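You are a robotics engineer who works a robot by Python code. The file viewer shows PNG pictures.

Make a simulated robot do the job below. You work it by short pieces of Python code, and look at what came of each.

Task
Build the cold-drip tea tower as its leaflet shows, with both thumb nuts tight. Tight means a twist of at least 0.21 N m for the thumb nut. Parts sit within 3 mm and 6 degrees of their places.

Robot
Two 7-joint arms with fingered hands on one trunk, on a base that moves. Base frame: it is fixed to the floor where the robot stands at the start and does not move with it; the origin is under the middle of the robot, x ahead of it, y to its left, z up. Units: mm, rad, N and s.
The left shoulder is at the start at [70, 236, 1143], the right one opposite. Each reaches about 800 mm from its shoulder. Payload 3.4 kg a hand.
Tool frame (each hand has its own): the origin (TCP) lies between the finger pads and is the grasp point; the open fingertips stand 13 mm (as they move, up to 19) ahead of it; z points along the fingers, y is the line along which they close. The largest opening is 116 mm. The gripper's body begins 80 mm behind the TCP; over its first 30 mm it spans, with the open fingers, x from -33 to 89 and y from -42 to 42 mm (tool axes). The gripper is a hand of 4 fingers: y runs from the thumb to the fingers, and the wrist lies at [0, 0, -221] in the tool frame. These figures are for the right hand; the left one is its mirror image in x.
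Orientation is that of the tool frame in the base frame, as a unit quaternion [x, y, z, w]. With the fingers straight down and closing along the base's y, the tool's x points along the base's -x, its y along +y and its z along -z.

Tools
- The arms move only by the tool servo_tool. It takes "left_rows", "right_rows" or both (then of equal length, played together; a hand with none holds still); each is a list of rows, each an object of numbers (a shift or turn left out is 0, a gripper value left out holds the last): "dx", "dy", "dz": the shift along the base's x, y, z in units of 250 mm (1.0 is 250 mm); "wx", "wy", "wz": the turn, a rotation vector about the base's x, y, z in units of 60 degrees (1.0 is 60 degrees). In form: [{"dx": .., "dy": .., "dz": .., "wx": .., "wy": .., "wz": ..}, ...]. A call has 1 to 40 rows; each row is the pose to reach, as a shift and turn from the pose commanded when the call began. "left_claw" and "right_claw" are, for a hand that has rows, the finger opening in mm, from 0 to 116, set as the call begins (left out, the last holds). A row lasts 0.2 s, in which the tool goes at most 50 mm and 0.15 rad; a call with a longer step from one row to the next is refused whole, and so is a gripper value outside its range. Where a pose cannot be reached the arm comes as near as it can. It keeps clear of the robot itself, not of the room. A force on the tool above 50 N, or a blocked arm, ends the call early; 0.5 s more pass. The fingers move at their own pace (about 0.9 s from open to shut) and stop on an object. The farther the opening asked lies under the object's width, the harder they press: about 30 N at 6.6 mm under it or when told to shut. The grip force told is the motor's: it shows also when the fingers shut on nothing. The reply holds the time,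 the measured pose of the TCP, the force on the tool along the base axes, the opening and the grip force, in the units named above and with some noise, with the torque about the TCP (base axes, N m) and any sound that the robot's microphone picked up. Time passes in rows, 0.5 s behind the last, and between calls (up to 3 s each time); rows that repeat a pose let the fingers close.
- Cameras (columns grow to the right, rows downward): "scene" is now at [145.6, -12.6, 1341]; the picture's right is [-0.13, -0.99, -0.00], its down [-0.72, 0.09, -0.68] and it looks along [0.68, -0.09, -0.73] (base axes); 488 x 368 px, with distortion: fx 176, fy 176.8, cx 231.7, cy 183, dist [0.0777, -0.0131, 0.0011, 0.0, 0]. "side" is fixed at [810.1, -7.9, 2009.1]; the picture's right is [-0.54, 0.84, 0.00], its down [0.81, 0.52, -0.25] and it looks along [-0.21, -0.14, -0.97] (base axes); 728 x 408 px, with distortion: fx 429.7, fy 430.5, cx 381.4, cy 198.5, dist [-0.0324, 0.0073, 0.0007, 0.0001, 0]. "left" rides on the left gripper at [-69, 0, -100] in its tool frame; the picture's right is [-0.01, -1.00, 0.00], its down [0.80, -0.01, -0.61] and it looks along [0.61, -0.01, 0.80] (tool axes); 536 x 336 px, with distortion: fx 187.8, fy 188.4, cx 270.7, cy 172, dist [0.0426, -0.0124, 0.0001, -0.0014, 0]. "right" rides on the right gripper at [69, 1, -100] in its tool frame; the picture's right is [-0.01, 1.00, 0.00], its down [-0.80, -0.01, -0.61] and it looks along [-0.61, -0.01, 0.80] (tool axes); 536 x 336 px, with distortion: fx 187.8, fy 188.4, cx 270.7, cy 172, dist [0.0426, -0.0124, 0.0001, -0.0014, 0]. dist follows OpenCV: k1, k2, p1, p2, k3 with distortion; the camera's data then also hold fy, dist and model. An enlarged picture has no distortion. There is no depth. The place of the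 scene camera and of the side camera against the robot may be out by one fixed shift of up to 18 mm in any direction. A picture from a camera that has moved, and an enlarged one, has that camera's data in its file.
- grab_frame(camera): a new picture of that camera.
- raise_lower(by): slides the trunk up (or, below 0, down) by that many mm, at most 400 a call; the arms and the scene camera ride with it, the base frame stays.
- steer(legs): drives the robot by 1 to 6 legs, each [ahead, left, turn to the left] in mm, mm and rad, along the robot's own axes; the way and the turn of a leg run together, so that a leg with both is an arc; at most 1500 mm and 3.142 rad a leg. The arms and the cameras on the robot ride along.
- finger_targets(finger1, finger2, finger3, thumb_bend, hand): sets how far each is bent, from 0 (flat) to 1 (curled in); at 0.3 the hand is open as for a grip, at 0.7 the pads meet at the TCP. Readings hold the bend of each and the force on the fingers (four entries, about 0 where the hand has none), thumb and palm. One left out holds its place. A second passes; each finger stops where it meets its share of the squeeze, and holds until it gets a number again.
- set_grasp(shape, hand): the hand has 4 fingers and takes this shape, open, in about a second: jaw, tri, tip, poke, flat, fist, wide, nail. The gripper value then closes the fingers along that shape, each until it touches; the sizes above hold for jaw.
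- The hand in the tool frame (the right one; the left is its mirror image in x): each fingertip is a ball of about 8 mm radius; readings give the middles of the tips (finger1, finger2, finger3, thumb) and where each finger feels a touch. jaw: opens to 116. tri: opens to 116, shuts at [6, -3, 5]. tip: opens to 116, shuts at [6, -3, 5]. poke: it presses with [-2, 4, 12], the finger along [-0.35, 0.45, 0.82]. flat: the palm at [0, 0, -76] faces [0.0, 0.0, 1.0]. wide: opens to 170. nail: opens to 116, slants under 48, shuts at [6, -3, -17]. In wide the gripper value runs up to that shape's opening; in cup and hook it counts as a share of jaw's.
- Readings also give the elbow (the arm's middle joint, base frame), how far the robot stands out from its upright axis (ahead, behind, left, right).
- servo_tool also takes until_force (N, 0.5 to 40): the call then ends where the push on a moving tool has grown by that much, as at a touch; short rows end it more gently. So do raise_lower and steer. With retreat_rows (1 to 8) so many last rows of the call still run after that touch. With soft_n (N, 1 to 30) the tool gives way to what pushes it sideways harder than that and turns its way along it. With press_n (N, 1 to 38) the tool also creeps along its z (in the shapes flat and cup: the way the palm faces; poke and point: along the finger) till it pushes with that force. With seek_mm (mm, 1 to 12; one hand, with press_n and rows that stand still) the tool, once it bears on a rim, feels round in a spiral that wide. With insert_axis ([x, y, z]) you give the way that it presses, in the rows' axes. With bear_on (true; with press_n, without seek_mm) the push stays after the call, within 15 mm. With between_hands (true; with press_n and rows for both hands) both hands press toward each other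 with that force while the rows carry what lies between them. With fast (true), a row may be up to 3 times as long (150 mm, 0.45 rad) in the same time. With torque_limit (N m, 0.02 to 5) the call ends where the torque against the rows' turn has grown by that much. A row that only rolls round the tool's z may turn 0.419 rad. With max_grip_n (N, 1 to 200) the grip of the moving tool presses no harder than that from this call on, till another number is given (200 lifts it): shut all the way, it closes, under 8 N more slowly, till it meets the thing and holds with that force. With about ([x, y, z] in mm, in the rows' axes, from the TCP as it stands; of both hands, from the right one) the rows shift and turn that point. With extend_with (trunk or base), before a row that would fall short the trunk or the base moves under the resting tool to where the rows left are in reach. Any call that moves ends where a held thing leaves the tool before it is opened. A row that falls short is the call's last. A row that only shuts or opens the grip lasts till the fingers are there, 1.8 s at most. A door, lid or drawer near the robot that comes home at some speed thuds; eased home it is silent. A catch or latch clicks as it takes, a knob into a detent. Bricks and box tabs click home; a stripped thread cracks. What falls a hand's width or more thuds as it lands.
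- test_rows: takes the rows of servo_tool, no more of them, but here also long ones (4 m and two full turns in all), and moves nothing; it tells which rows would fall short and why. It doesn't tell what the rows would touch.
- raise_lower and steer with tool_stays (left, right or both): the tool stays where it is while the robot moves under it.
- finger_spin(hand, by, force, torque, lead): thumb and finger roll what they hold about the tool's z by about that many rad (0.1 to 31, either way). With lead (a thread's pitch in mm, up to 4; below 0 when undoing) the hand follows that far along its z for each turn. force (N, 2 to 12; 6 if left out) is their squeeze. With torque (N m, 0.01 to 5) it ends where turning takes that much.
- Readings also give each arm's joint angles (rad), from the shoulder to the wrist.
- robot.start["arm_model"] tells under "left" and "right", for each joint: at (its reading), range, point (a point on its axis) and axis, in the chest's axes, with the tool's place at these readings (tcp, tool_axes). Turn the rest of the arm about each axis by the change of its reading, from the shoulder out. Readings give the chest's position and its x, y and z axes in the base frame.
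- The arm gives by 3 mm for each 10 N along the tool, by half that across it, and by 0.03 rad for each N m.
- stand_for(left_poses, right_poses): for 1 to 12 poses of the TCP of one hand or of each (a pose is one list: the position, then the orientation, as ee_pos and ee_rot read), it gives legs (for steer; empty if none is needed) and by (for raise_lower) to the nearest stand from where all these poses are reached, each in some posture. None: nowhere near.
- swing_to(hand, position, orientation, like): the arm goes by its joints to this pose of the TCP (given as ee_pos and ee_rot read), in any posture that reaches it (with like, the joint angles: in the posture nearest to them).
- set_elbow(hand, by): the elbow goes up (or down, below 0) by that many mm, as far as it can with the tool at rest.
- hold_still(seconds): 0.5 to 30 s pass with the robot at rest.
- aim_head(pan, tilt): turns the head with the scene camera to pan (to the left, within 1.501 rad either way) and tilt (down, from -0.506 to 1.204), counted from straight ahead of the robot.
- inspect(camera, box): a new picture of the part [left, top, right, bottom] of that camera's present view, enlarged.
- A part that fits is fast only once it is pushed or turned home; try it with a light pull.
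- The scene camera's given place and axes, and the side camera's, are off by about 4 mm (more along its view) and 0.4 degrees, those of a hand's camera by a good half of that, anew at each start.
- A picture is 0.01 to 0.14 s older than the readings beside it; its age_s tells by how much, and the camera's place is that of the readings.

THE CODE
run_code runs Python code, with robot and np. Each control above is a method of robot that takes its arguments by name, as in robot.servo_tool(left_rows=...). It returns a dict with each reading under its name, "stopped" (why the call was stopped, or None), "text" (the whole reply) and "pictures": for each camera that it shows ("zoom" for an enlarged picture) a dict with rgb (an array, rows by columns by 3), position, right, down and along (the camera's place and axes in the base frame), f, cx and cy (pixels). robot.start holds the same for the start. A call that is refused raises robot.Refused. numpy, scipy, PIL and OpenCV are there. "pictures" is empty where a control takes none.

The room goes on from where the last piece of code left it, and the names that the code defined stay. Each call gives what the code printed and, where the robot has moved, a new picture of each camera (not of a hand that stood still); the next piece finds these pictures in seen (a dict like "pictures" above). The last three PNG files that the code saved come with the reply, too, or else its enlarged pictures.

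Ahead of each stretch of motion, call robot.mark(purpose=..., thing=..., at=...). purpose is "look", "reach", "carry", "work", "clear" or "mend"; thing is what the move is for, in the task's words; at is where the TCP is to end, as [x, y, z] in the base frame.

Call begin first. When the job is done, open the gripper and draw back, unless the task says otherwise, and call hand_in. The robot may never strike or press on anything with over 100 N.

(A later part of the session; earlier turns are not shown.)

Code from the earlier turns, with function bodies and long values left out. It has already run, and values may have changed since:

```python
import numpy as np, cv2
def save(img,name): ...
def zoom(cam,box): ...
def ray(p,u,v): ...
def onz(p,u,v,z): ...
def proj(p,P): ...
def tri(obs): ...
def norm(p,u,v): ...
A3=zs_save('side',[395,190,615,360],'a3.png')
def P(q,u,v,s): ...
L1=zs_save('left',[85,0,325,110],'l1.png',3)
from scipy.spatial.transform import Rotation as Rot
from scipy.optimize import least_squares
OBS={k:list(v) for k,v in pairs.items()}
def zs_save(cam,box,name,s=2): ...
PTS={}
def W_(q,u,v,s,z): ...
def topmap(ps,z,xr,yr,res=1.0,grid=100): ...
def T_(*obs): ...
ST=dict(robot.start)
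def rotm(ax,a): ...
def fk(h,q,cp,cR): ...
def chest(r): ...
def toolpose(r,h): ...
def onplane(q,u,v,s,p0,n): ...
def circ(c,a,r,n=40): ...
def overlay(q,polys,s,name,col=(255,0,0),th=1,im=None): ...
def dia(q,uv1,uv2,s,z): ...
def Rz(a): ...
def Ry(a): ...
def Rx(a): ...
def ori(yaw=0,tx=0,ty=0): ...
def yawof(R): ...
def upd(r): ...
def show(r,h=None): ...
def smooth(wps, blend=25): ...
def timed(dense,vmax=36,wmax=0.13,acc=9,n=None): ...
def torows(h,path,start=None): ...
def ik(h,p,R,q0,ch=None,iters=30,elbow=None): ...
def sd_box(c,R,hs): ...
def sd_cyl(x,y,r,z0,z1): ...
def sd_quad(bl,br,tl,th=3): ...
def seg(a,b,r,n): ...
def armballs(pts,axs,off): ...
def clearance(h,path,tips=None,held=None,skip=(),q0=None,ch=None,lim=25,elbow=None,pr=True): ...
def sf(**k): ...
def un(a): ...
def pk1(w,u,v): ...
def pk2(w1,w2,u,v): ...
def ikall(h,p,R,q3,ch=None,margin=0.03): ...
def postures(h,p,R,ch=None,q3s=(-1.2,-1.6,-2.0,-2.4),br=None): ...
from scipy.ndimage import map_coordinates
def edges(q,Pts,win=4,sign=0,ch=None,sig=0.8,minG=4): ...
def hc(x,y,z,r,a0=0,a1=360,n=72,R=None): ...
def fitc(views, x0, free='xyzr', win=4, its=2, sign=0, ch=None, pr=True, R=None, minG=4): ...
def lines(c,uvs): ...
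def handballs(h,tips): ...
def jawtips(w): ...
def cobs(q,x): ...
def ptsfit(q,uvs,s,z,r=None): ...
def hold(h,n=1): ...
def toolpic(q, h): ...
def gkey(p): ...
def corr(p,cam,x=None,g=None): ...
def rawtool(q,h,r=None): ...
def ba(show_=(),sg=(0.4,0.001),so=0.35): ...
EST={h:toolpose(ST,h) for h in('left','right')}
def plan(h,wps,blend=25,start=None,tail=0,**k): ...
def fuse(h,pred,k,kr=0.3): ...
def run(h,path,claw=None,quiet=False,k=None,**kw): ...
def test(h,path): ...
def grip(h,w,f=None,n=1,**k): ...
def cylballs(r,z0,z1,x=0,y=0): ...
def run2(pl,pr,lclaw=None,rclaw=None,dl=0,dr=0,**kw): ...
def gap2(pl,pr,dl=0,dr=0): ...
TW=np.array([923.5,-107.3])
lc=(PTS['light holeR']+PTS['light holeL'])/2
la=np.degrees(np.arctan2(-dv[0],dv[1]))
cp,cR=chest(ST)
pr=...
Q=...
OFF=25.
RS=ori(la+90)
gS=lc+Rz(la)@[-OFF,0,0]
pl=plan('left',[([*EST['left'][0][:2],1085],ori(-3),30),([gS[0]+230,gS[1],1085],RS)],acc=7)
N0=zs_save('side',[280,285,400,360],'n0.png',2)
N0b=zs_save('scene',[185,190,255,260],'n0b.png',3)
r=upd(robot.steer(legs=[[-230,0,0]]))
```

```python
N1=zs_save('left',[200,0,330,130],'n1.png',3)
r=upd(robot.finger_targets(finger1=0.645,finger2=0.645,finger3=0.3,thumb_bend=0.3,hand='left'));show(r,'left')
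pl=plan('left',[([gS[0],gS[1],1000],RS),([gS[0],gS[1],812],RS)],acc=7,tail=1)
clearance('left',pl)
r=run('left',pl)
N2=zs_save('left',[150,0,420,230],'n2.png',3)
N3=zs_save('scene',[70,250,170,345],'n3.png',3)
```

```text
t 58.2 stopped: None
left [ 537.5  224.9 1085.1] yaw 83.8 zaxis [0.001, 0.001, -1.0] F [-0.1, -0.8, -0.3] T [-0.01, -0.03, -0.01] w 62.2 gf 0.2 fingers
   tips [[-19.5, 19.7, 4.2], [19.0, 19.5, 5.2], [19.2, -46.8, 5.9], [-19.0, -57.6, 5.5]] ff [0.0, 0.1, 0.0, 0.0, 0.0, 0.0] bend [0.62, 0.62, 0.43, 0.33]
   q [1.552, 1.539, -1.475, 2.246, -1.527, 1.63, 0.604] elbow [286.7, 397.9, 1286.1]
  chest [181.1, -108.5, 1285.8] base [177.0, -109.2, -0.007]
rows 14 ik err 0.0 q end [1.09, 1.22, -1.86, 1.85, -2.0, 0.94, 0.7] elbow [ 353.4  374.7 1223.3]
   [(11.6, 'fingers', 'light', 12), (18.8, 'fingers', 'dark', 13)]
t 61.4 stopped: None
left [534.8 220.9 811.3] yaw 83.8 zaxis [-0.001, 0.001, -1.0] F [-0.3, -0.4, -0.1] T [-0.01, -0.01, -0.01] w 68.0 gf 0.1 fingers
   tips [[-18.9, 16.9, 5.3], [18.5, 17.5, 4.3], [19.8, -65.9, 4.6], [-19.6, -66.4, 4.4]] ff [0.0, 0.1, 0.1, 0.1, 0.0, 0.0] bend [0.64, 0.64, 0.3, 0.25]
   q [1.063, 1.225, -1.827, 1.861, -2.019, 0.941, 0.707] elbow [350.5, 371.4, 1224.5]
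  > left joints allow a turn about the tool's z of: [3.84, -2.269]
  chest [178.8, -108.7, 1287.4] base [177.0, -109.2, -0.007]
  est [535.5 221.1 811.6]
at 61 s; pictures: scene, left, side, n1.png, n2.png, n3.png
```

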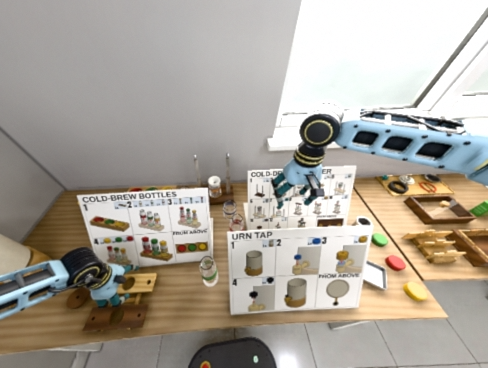

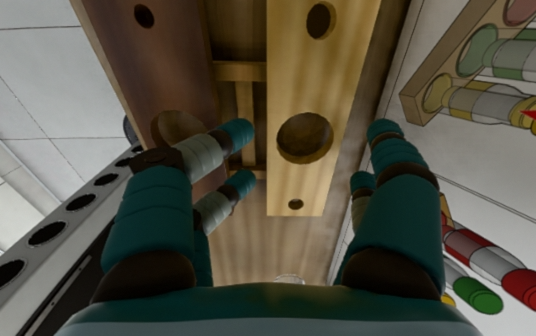

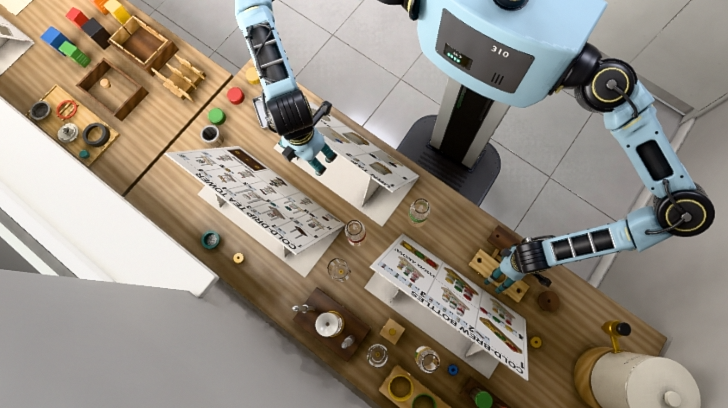

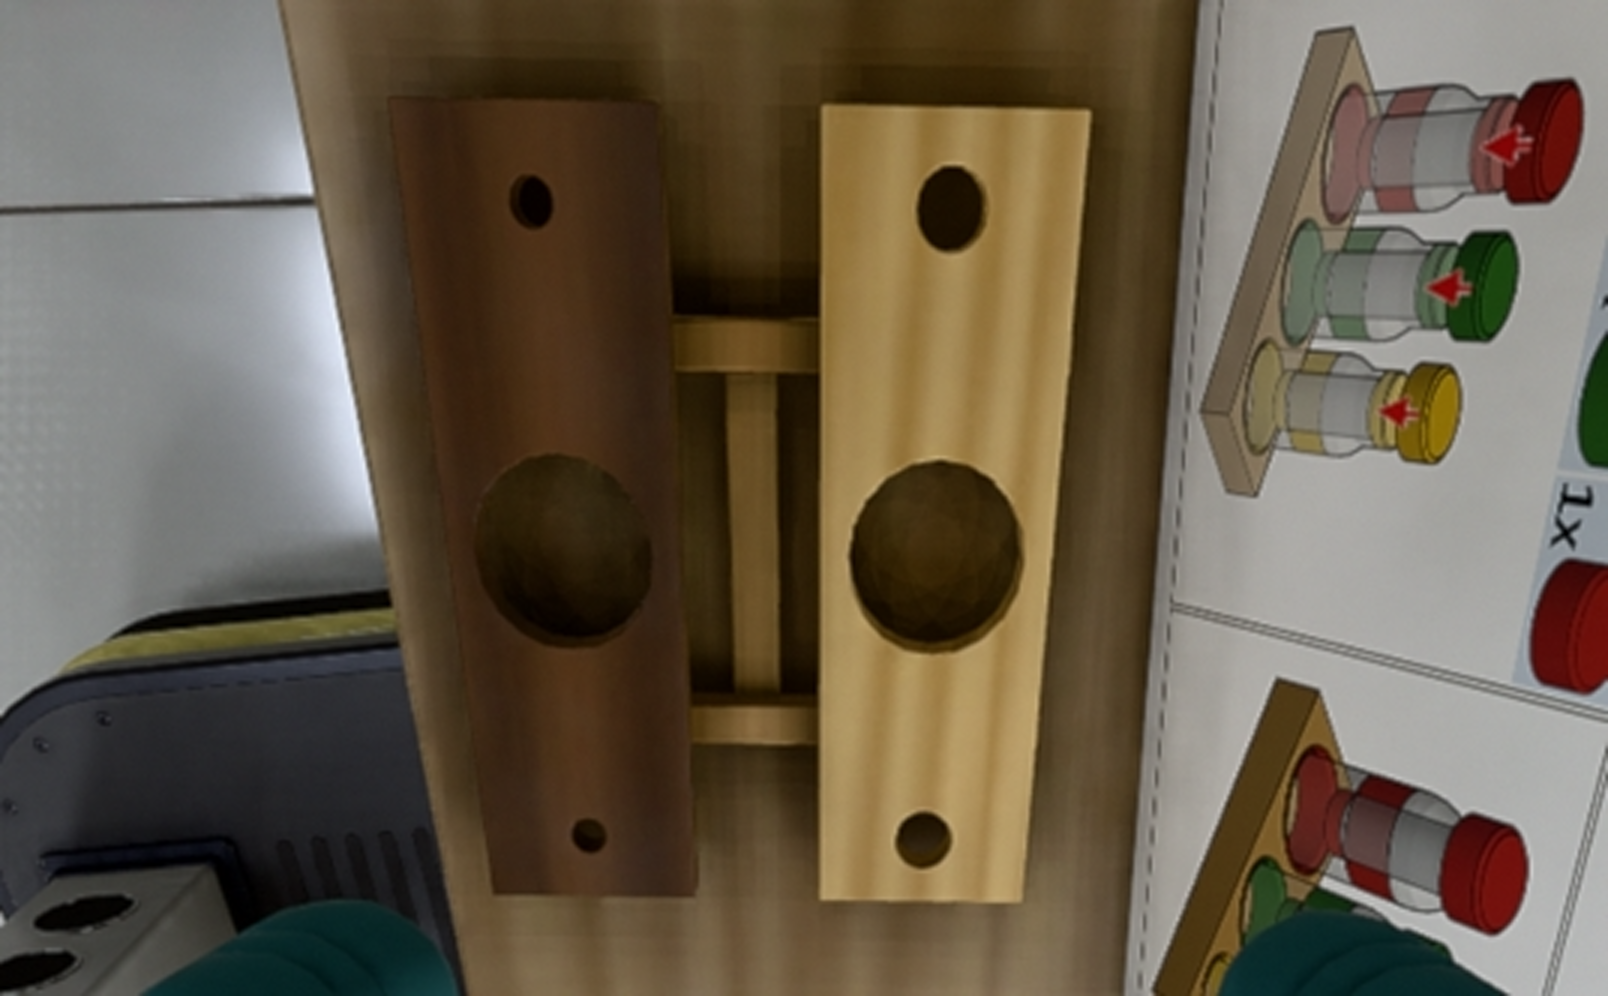

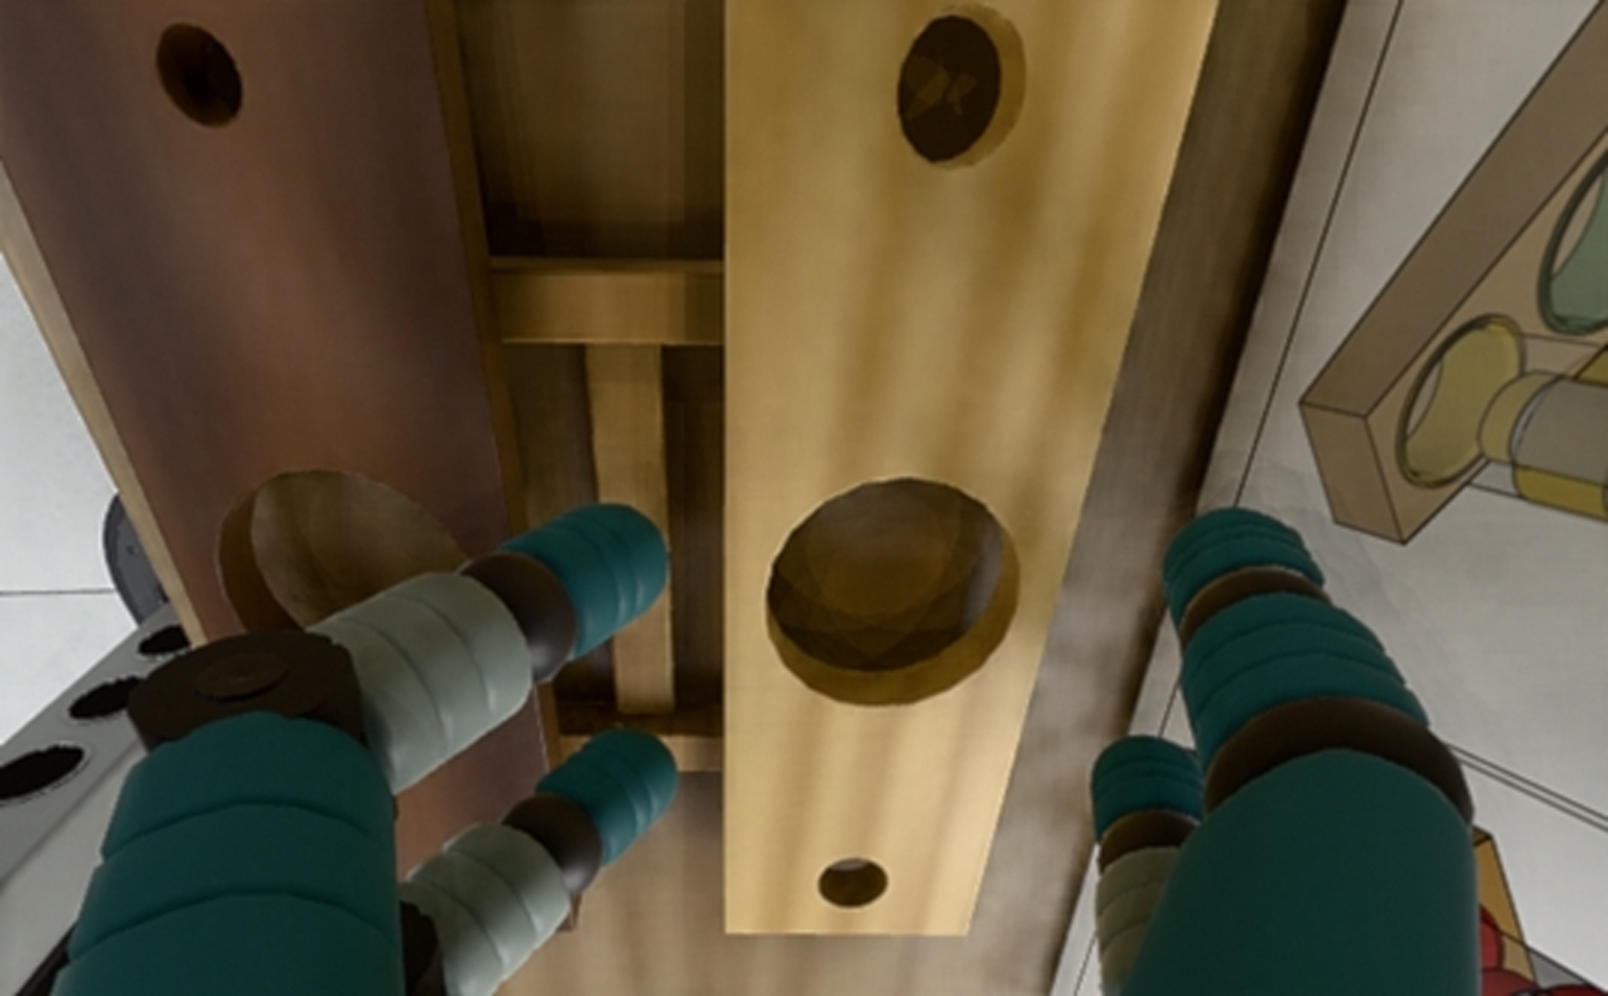

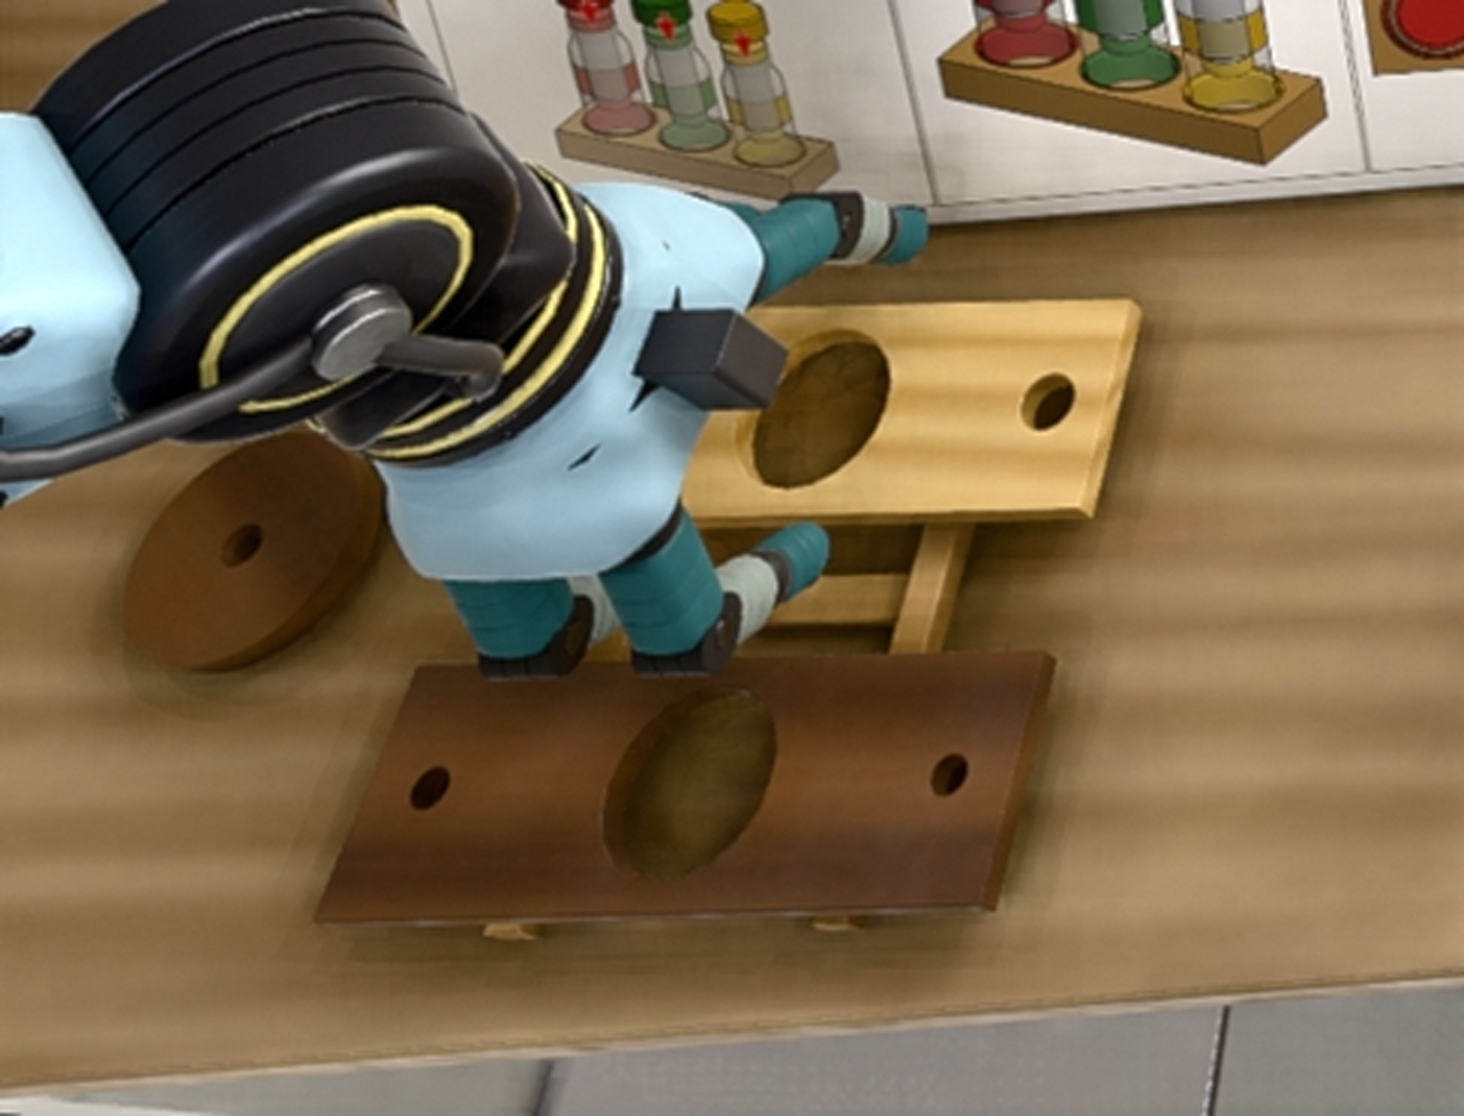

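```python
hL=fitc([(N2,[(-60,240)])],[*W_(N2,961,87,3,786),7.3],'xyr',win=3);hR=fitc([(N2,)],[*W_(N2,853,883,3,786),7.3],'xyr',win=2);hC=fitc([(N2,)],[*W_(N2,893,590,3,786),21.3],'xyr',win=3)
OBS['light holeL']+=[cobs(N2,hL),P(N1,952,208,3)];OBS['light holeR']+=[cobs(N2,hR),P(N1,923,839,3),P(N3,1047,401,3)]
OBS['dark holeL']+=[P(N2,199,75,3),P(N1,531,201,3),P(N3,430,788,3)];OBS['dark holeR']+=[P(N1,589,836,3),P(N3,949,774,3)];OBS['lid hole']+=[P(N3,242,544,3)]
ba(['light holeL','light holeR','dark holeL','dark holeR','lid hole'])
for z in (768,770,772): print(z,W_(N2,672,700,3,z),W_(N3,850,576,3,z),'|',W_(N2,617,700,3,z),W_(N3,850,617,3,z))
print(W_(N2,726,933,3,786),W_(N2,968,935,3,786),W_(N2,726,10,3,786),W_(N2,1214,10,3,786))
```

```text
circle [570.53, 285.45, 786.0, 7.66] med res 0.04 n 65
circle [555.0, 149.44, 786.0, 7.51] med res 0.04 n 90
circle [562.76, 217.35, 786.0, 21.34] med res 0.08 n 90
light holeR [554.2 151.4 787.2] [0.6 0.  0.3 0.1 0.3 0.2]
light holeL [569.4 286.7 787.2] [0.1 0.2 0.3 0.2 0.4 0.1]
dark holeR [464.8 161.3 787.4] [0.3 0.  0.5 0.1 0.  0.5 0.1 0.1 0.2]
dark holeL [479.9 296.7 787.3] [0.3 0.1 0.3 0.2 0.1 0.  0.2]
lid hole [547.9 373.4 782.3] [0.3 0.3 0.5 0.1 0.1]
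blue rim [ 792.2 -166.4  857. ] [0.4 0.5 1.9]
dark c1 [454.  315.6 787.9] [1.5 0.3 0.6 0.1]
carafe rim [ 928.1 -338.6  845.5] [1.3 0.2 0.3]
pin top [850.2  41.2 881.1] [0.  0.3 1.  0.3]
base FL [875.3 -10.4 787.5] [0.4 1.9 1.  0.6]
{'side': ([-8.1, 7.4, -6.7], [0.0, 0.09, 0.34]), 'scene': ([-4.2, -12.3, -1.5], [-0.05, -0.32, -0.0]), 'left': ([2.6, 1.7, 1.9], [0.12, -0.01, -0.16]), 'right': ([0.7, 1.5, -3.8], [0.08, -0.19, 0.24])}
768 [519.  189.9 768. ] [520.7 206.8 768. ] | [507.4 191.  768. ] [510.2 204.4 768. ]
770 [519.3 191.2 770. ] [520.2 205.9 770. ] | [507.9 192.3 770. ] [509.7 203.5 770. ]
772 [519.7 192.6 772. ] [519.7 205.  772. ] | [508.4 193.6 772. ] [509.2 202.6 772. ]
[524.9 135.9 786. ] [580.8 130.  786. ] [542.6 296.5 786. ] [598.5 291.  786. ]
at 61 s; pictures: none, as the robot has not moved
```

```python
hL=fitc([(N2,[(-60,240)])],[*W_(N2,961,87,3,787),7.5],'xyr',win=3);hR=fitc([(N2,)],[*W_(N2,853,883,3,787),7.5],'xyr',win=2)
lc=(hL+hR)[:3]/2;dv=hL-hR;la=np.degrees(np.arctan2(-dv[0],dv[1]));print(lc,la,np.linalg.norm(dv[:2]))
RS=ori(la+90);gS=lc+Rz(la)@[-OFF,0,0]
pl=plan('left',[([gS[0],gS[1],803],RS),([gS[0],gS[1],787],RS)],blend=3,vmax=5,acc=4,tail=1)
r=run('left',pl,until_force=3,max_grip_n=20)
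```

```text
circle [569.79, 286.56, 787.0, 7.63] med res 0.04 n 66
circle [554.31, 150.95, 787.0, 7.49] med res 0.05 n 90
[562.1 218.8 787. ] -6.511478379211458 136.4976348266839
t 63.0 stopped: None
left [536.5 222.4 787.7] yaw 83.8 zaxis [-0.001, 0.001, -1.0] F [-0.5, 0.1, -0.2] T [-0.01, -0.01, -0.02] w 68.0 gf 0.0 fingers
   tips [[-18.9, 16.9, 5.3], [18.5, 17.5, 4.3], [19.8, -65.9, 4.6], [-19.6, -66.4, 4.4]] ff [0.0, 0.0, 0.0, 0.1, 0.1, 0.0] bend [0.64, 0.64, 0.3, 0.25]
   q [1.019, 1.169, -1.836, 1.773, -2.032, 0.885, 0.702] elbow [357.6, 366.8, 1210.3]
  > left joints allow a turn about the tool's z of: [3.84, -2.269]
  chest [179.0, -108.7, 1287.4] base [177.0, -109.2, -0.007]
  est [536.9 222.  787.4]
at 63 s; pictures: scene, left, side
```

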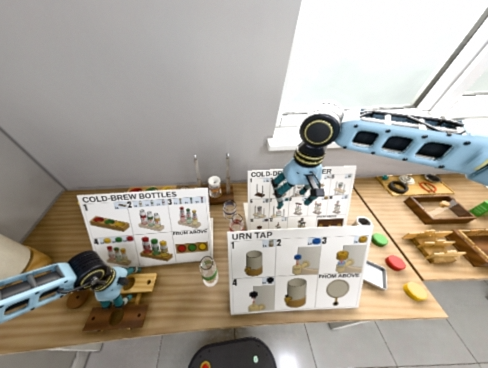

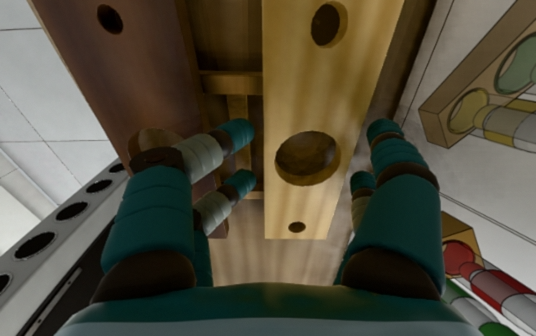

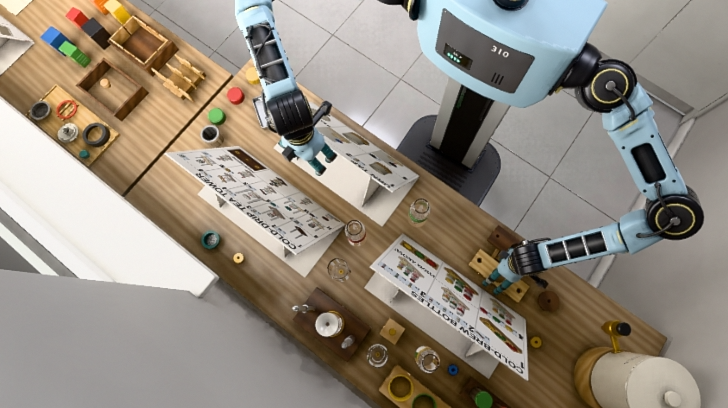

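```python
r=upd(robot.finger_targets(finger1=0.715,finger2=0.715,finger3=0.363,thumb_bend=0.363,hand='left'));show(r,'left')
print([ (k,v) for k,v in r.items() if 'touch' in k])
N4=zs_save('left',[170,0,440,255],'n4.png',3)
```

```text
t 64.3 stopped: None
left [536.6 221.2 787.3] yaw 83.7 zaxis [0.0, 0.003, -1.0] F [0.7, 1.0, 0.8] T [-0.01, 0.03, -0.04] w 51.9 gf 12.0 fingers
   tips [[-18.3, 9.6, 5.4], [19.7, 8.1, 4.6], [19.1, -60.6, 4.1], [-18.5, -57.8, 1.8]] ff [6.1, 5.6, 1.2, 0.0, 11.1, 0.0] bend [0.69, 0.7, 0.34, 0.38]
   q [1.019, 1.169, -1.836, 1.777, -2.032, 0.887, 0.702] elbow [360.0, 367.1, 1213.2]
  chest [178.8, -108.8, 1287.4] base [177.0, -109.2, -0.007]
[('left_touch', [[-18.8, 2.8, 5.1], [18.2, 2.4, 4.9], [19.1, -54.0, 2.1], [-17.7, -52.8, 2.1]])]
at 64 s; pictures: scene, left, side, n4.png
```

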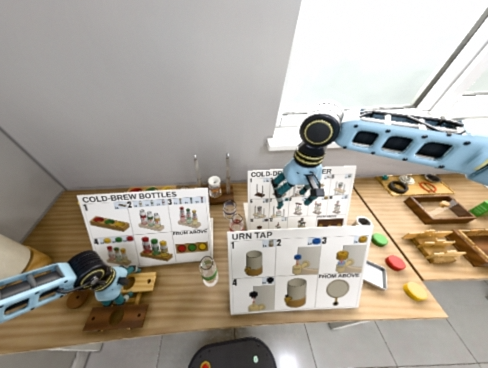

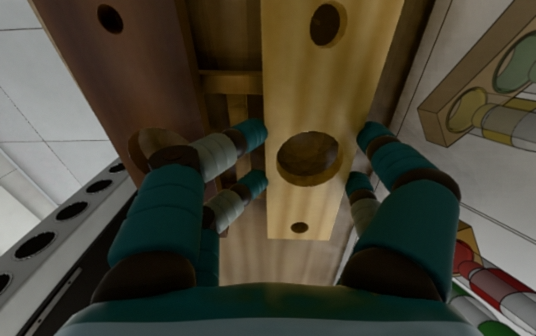

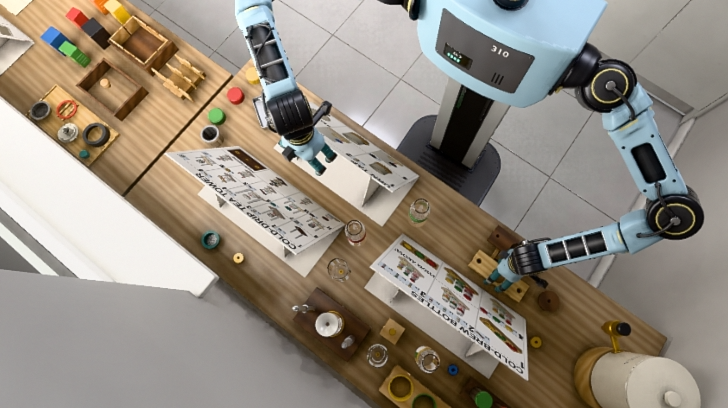

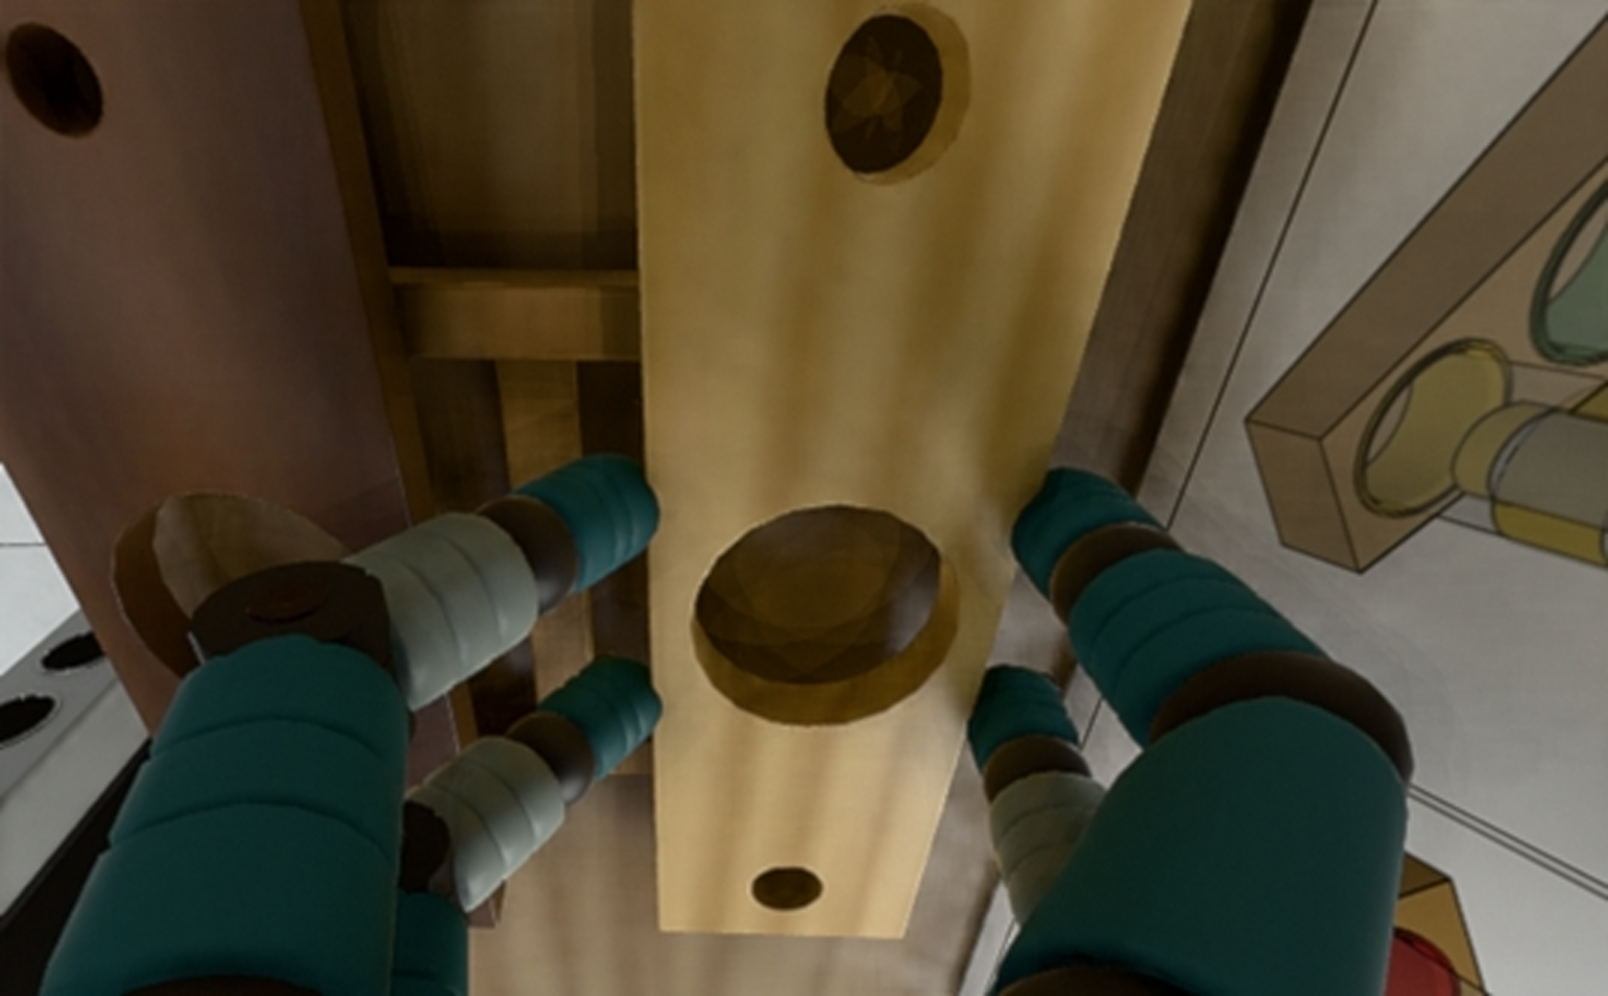

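```python
robot.mark(purpose='carry',thing='light shelf',at=[898,-106,913])
e=EST['left']
r=run('left',plan('left',[(e[0]+[0,0,20],RS)],vmax=8,acc=4))
print(r['left_touch'])
N5=zs_save('left',[170,0,440,255],'n5.png',3)
```

```text
t 65.5 stopped: None
left [535.7 221.6 806.3] yaw 83.2 zaxis [0.001, 0.001, -1.0] F [0.7, 1.0, -0.2] T [-0.01, 0.03, 0.03] w 51.9 gf 13.3 fingers
   tips [[-18.3, 9.6, 5.4], [19.7, 8.1, 4.6], [19.1, -60.6, 4.1], [-19.1, -57.2, 4.9]] ff [6.6, 6.6, 1.6, 0.0, 11.6, 0.1] bend [0.69, 0.7, 0.34, 0.35]
   q [1.047, 1.215, -1.819, 1.84, -2.019, 0.932, 0.688] elbow [351.2, 370.9, 1220.1]
  > left joints allow a turn about the tool's z of: [3.84, -2.269]
  chest [179.0, -108.7, 1287.4] base [176.9, -109.2, -0.007]
  est [536.7 221.9 807.2]
[[-19.4, 3.6, 4.8], [17.3, 1.2, 4.9], [19.3, -54.0, 2.9], [-19.4, -52.9, 3.9]]
at 65 s; pictures: scene, left, side, n5.png
```

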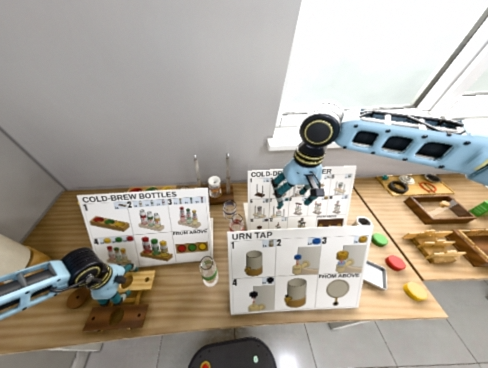

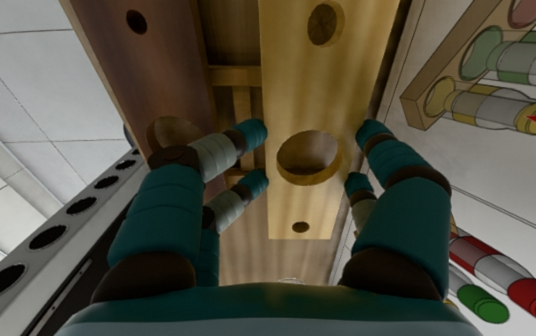

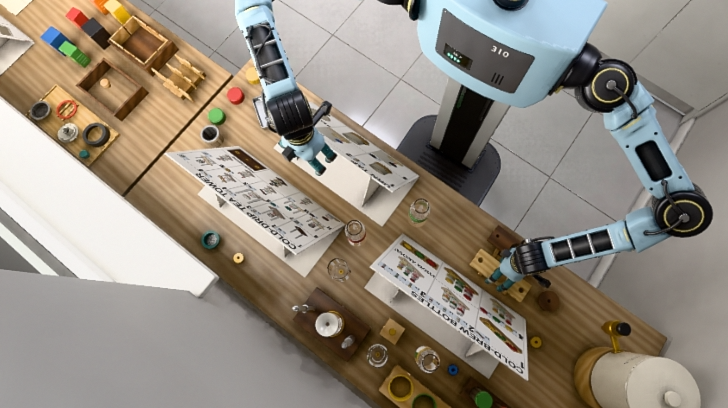

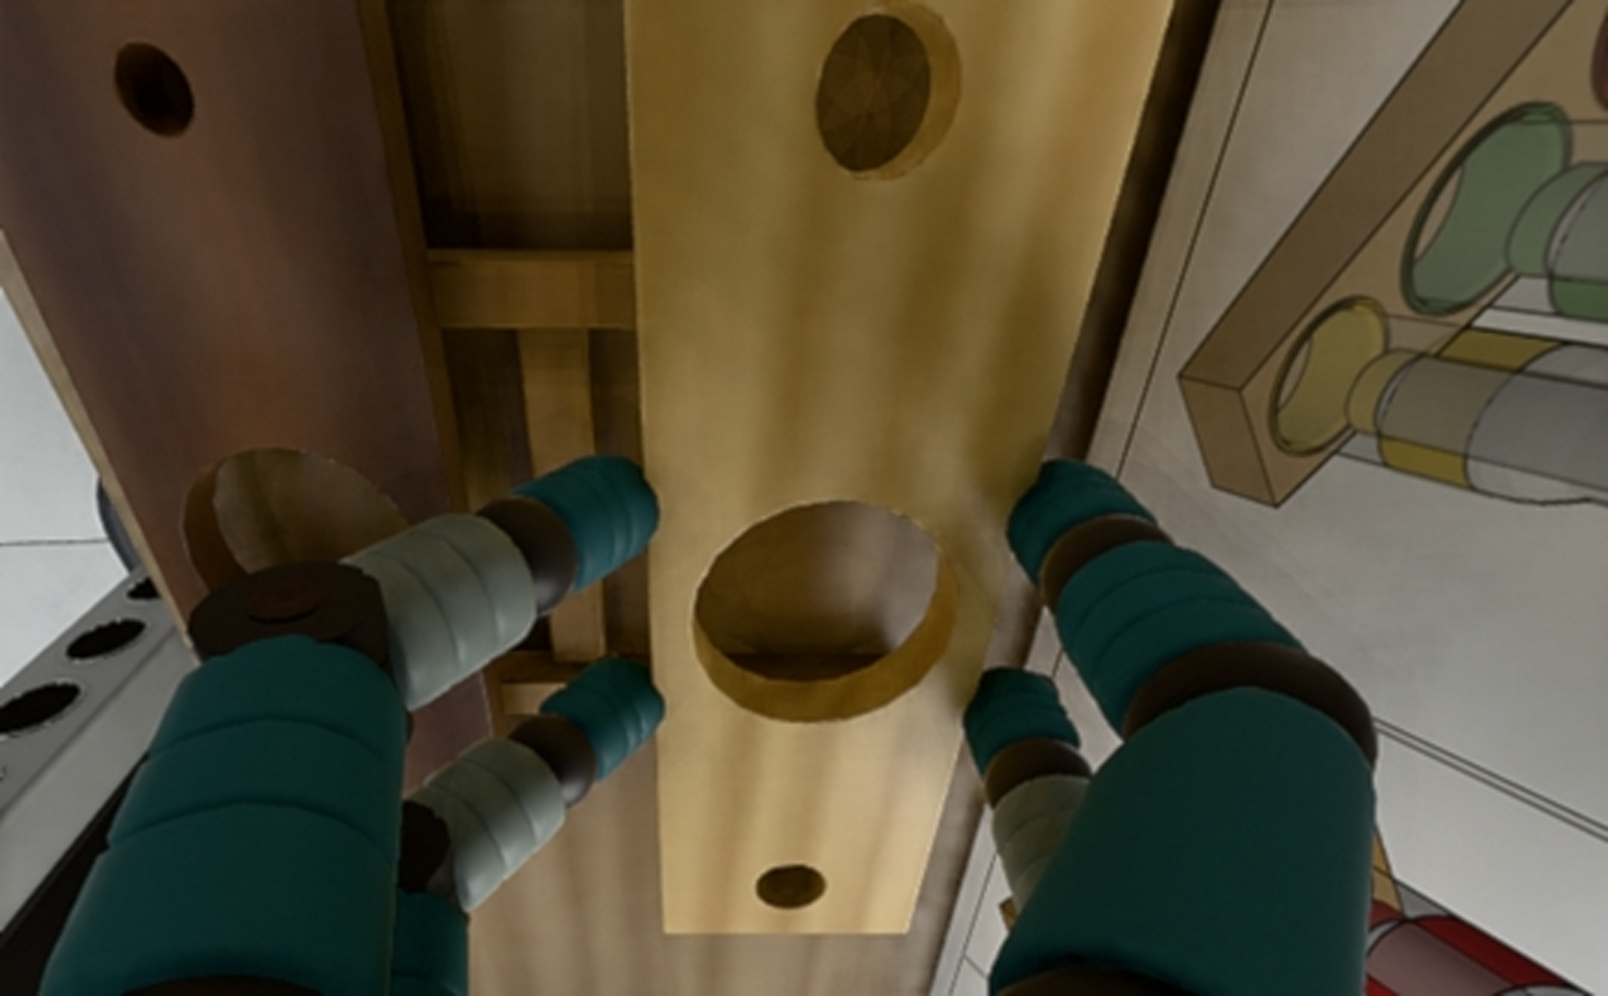

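```python
lib6=r'''
def lineP(a,b,n=30): return np.linspace(np.array(a,float),np.array(b,float),n)
def fitpose(views,p0,R0,win=5,its=4,free=(0,1,2,3,4,5),pr=True,prior=None):
    # views: list of (pic,[curves in the model frame])
    p=np.array(p0,float);R=np.array(R0,float);free=list(free)
    for it in range(its):
        w=max(1.5,win/(1.6**it));D=[]
        for q,curves in views:
            c=corr(q,q['cam']);im=cv2.GaussianBlur(q['rgb'].astype(np.float32),(0,0),0.8);H,W=im.shape[:2];s=np.arange(-w,w+.01,.25)
            for C in curves:
                uv=proj(c,C@R.T+p);t=np.gradient(uv,axis=0);n=np.stack([t[:,1],-t[:,0]],1);n/=np.linalg.norm(n,axis=1)[:,None]+1e-9
                xy=uv[:,None]+s[None,:,None]*n[:,None];ok=(xy.min((1,2))>1)&(xy[...,0].max(1)<W-2)&(xy[...,1].max(1)<H-2)
                pf=np.stack([map_coordinates(im[...,k],[xy[...,1],xy[...,0]],order=3,prefilter=False) for k in range(3)],-1)
                g=np.linalg.norm(np.gradient(pf,.25,axis=1),axis=2);j=g.argmax(1);ok&=(j>0)&(j<len(s)-1)&(g.max(1)>1.5)
                if ok.sum():
                    i=np.where(ok)[0];jj=j[i];dj=.5*(g[i,jj-1]-g[i,jj+1])/(g[i,jj-1]-2*g[i,jj]+g[i,jj+1]-1e-9)
                    D.append((c,C[i],uv[i]+n[i]*(s[jj]+.25*dj)[:,None],n[i]))
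        def mk(y):
            x=np.zeros(6);x[free]=y;return p+x[:3],Rot.from_rotvec(x[3:]/100).as_matrix()@R
        def f(y):
            pp,RR=mk(y);r=[((proj(c,C@RR.T+pp)-u)*n).sum(1) for c,C,u,n in D]
            return np.concatenate(r)
        sol=least_squares(f,np.zeros(len(free)),loss='cauchy',f_scale=0.4);p,R=mk(sol.x)
    if pr: print('pose',p.round(2).tolist(),'rot deg',np.degrees(Rot.from_matrix(R@np.array(R0).T).as_rotvec()).round(2).tolist(),'med px %.2f'%np.median(np.abs(sol.fun)),'n',len(sol.fun))
    return p,R
def shelfcurves(rh,hw=28.05,L=85,th=11.5):
    return [lineP([-L+2,s*hw,0],[L-2,s*hw,0],80) for s in(1,-1)]+[lineP([s*L,-hw+2,0],[s*L,hw-2,0],25) for s in(1,-1)]+[hc(s*68.15,0,0,rh,n=36) for s in(1,-1)]+[hc(0,0,0,21.3,n=60)]
def drawpose(q,curves,p,R,s,name,col=(255,0,0),im=None): return overlay(q,[C@R.T+p for C in curves],s,name,col,im=im)
'''
open('lib6.py','w').write(lib6);exec(lib6)
LC=shelfcurves(7.5)
tN=toolpic(N5,'left')
pS,RSh=fitpose([(tN,LC)],[0,-25.5,0],np.eye(3),win=6,its=5)
drawpose(tN,LC,pS,RSh,3,'n5.png');
p4,R4=fitpose([(toolpic(N4,'left'),LC)],[0,-25.5,0],np.eye(3),win=6,its=5)
fitpose([(N2,LC)],[*lc[:2],787],Rz(la+90),win=6,its=5);
```

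```text
pose [-1.78, -27.06, -0.22] rot deg [0.23, 0.46, -1.64] med px 0.13 n 277
pose [-2.41, -24.46, -2.47] rot deg [-1.45, 0.12, 0.27] med px 0.37 n 101
pose [561.98, 218.8, 787.19] rot deg [0.22, 0.95, 0.07] med px 0.12 n 304
at 65 s; pictures: n5.png
```

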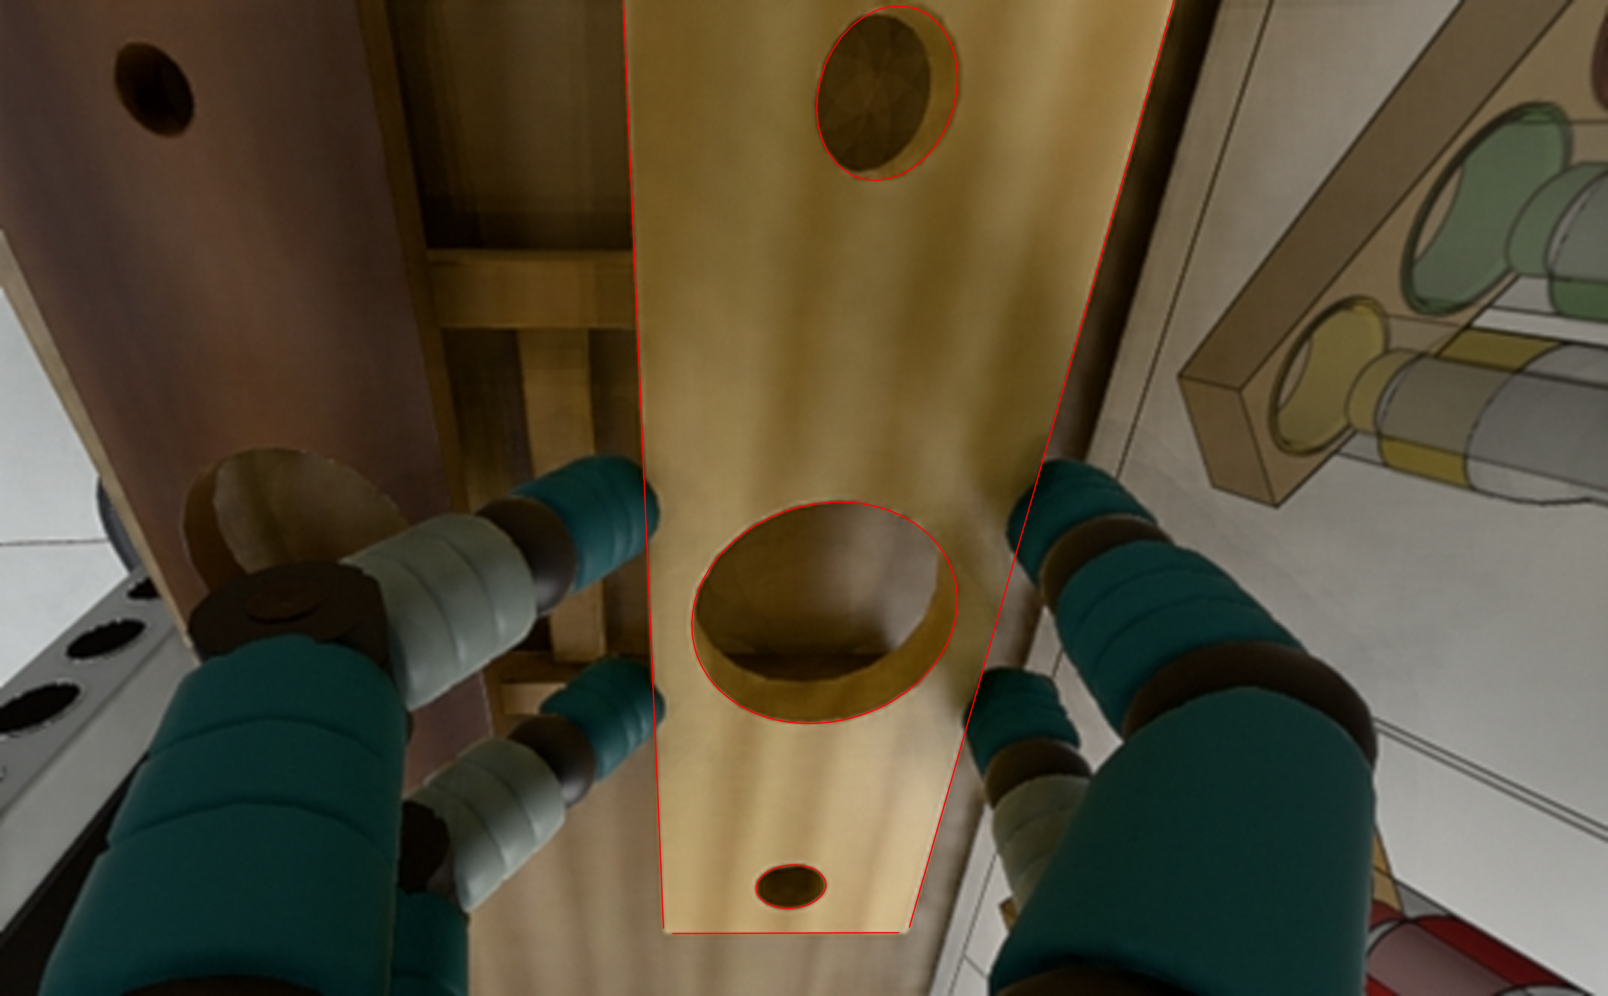

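```python
e=EST['left']
r=run('left',plan('left',[([e[0][0],e[0][1]-15,1080],RS)],acc=7),quiet=True);print(r['stopped'],r['left_finger forces'])
if r['stopped'] is None:
    r=upd(robot.steer(legs=[[235,0,0]]));show(r)
    for h in EST: EST[h]=toolpose(ST,h)
N6=zs_save('left',[170,0,440,255],'n6.png',3)
tN=toolpic(N6,'left');pS,RSh=fitpose([(tN,LC)],pS,RSh,win=6,its=5);print(np.degrees(Rot.from_matrix(RSh).as_rotvec()))
```

```text
None [6.9, 6.1, 1.7, 0.0, 11.3, 0.0]
t 70.7 stopped: None
left [ 766.5  205.2 1081.2] yaw 83.2 zaxis [0.003, 0.003, -1.0] F [0.0, -0.1, -1.0] T [0.01, 0.07, 0.01] w 51.9 gf 12.7 fingers
   tips [[-18.3, 9.6, 5.4], [19.7, 8.1, 4.6], [19.1, -60.6, 4.1], [-19.1, -57.2, 4.9]] ff [6.9, 6.1, 1.7, 0.0, 11.3, 0.1] bend [0.69, 0.7, 0.34, 0.35]
   q [1.433, 1.499, -1.37, 2.272, -1.541, 1.625, 0.661] elbow [531.5, 399.5, 1286.0]
right [ 852.2 -326.6 1096.5] yaw -3.1 zaxis [0.0, 0.002, -1.0] F [-1.0, 0.1, 0.6] T [0.02, 0.03, 0.02] w 56.2 gf 0.1 jaw
   tips [[19.1, 35.9, 4.6], [-19.0, 36.2, 5.2], [-19.3, -35.6, 4.2], [18.6, -35.5, 3.7]] ff [0.0, 0.0, 0.0, 0.0, 0.0, 0.0] bend [0.51, 0.51, 0.51, 0.5]
   q [1.833, 0.969, -1.775, 1.936, 1.712, -1.529, -0.572] elbow [649.4, -558.2, 1328.5]
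  chest [408.6, -110.6, 1288.3] base [410.2, -107.7, -0.003]
pose [-0.62, -27.37, -0.07] rot deg [0.23, 0.25, -0.56] med px 0.14 n 268
[ 0.5  0.7 -2.2]
at 71 s; pictures: scene, right, left, side, n6.png
```

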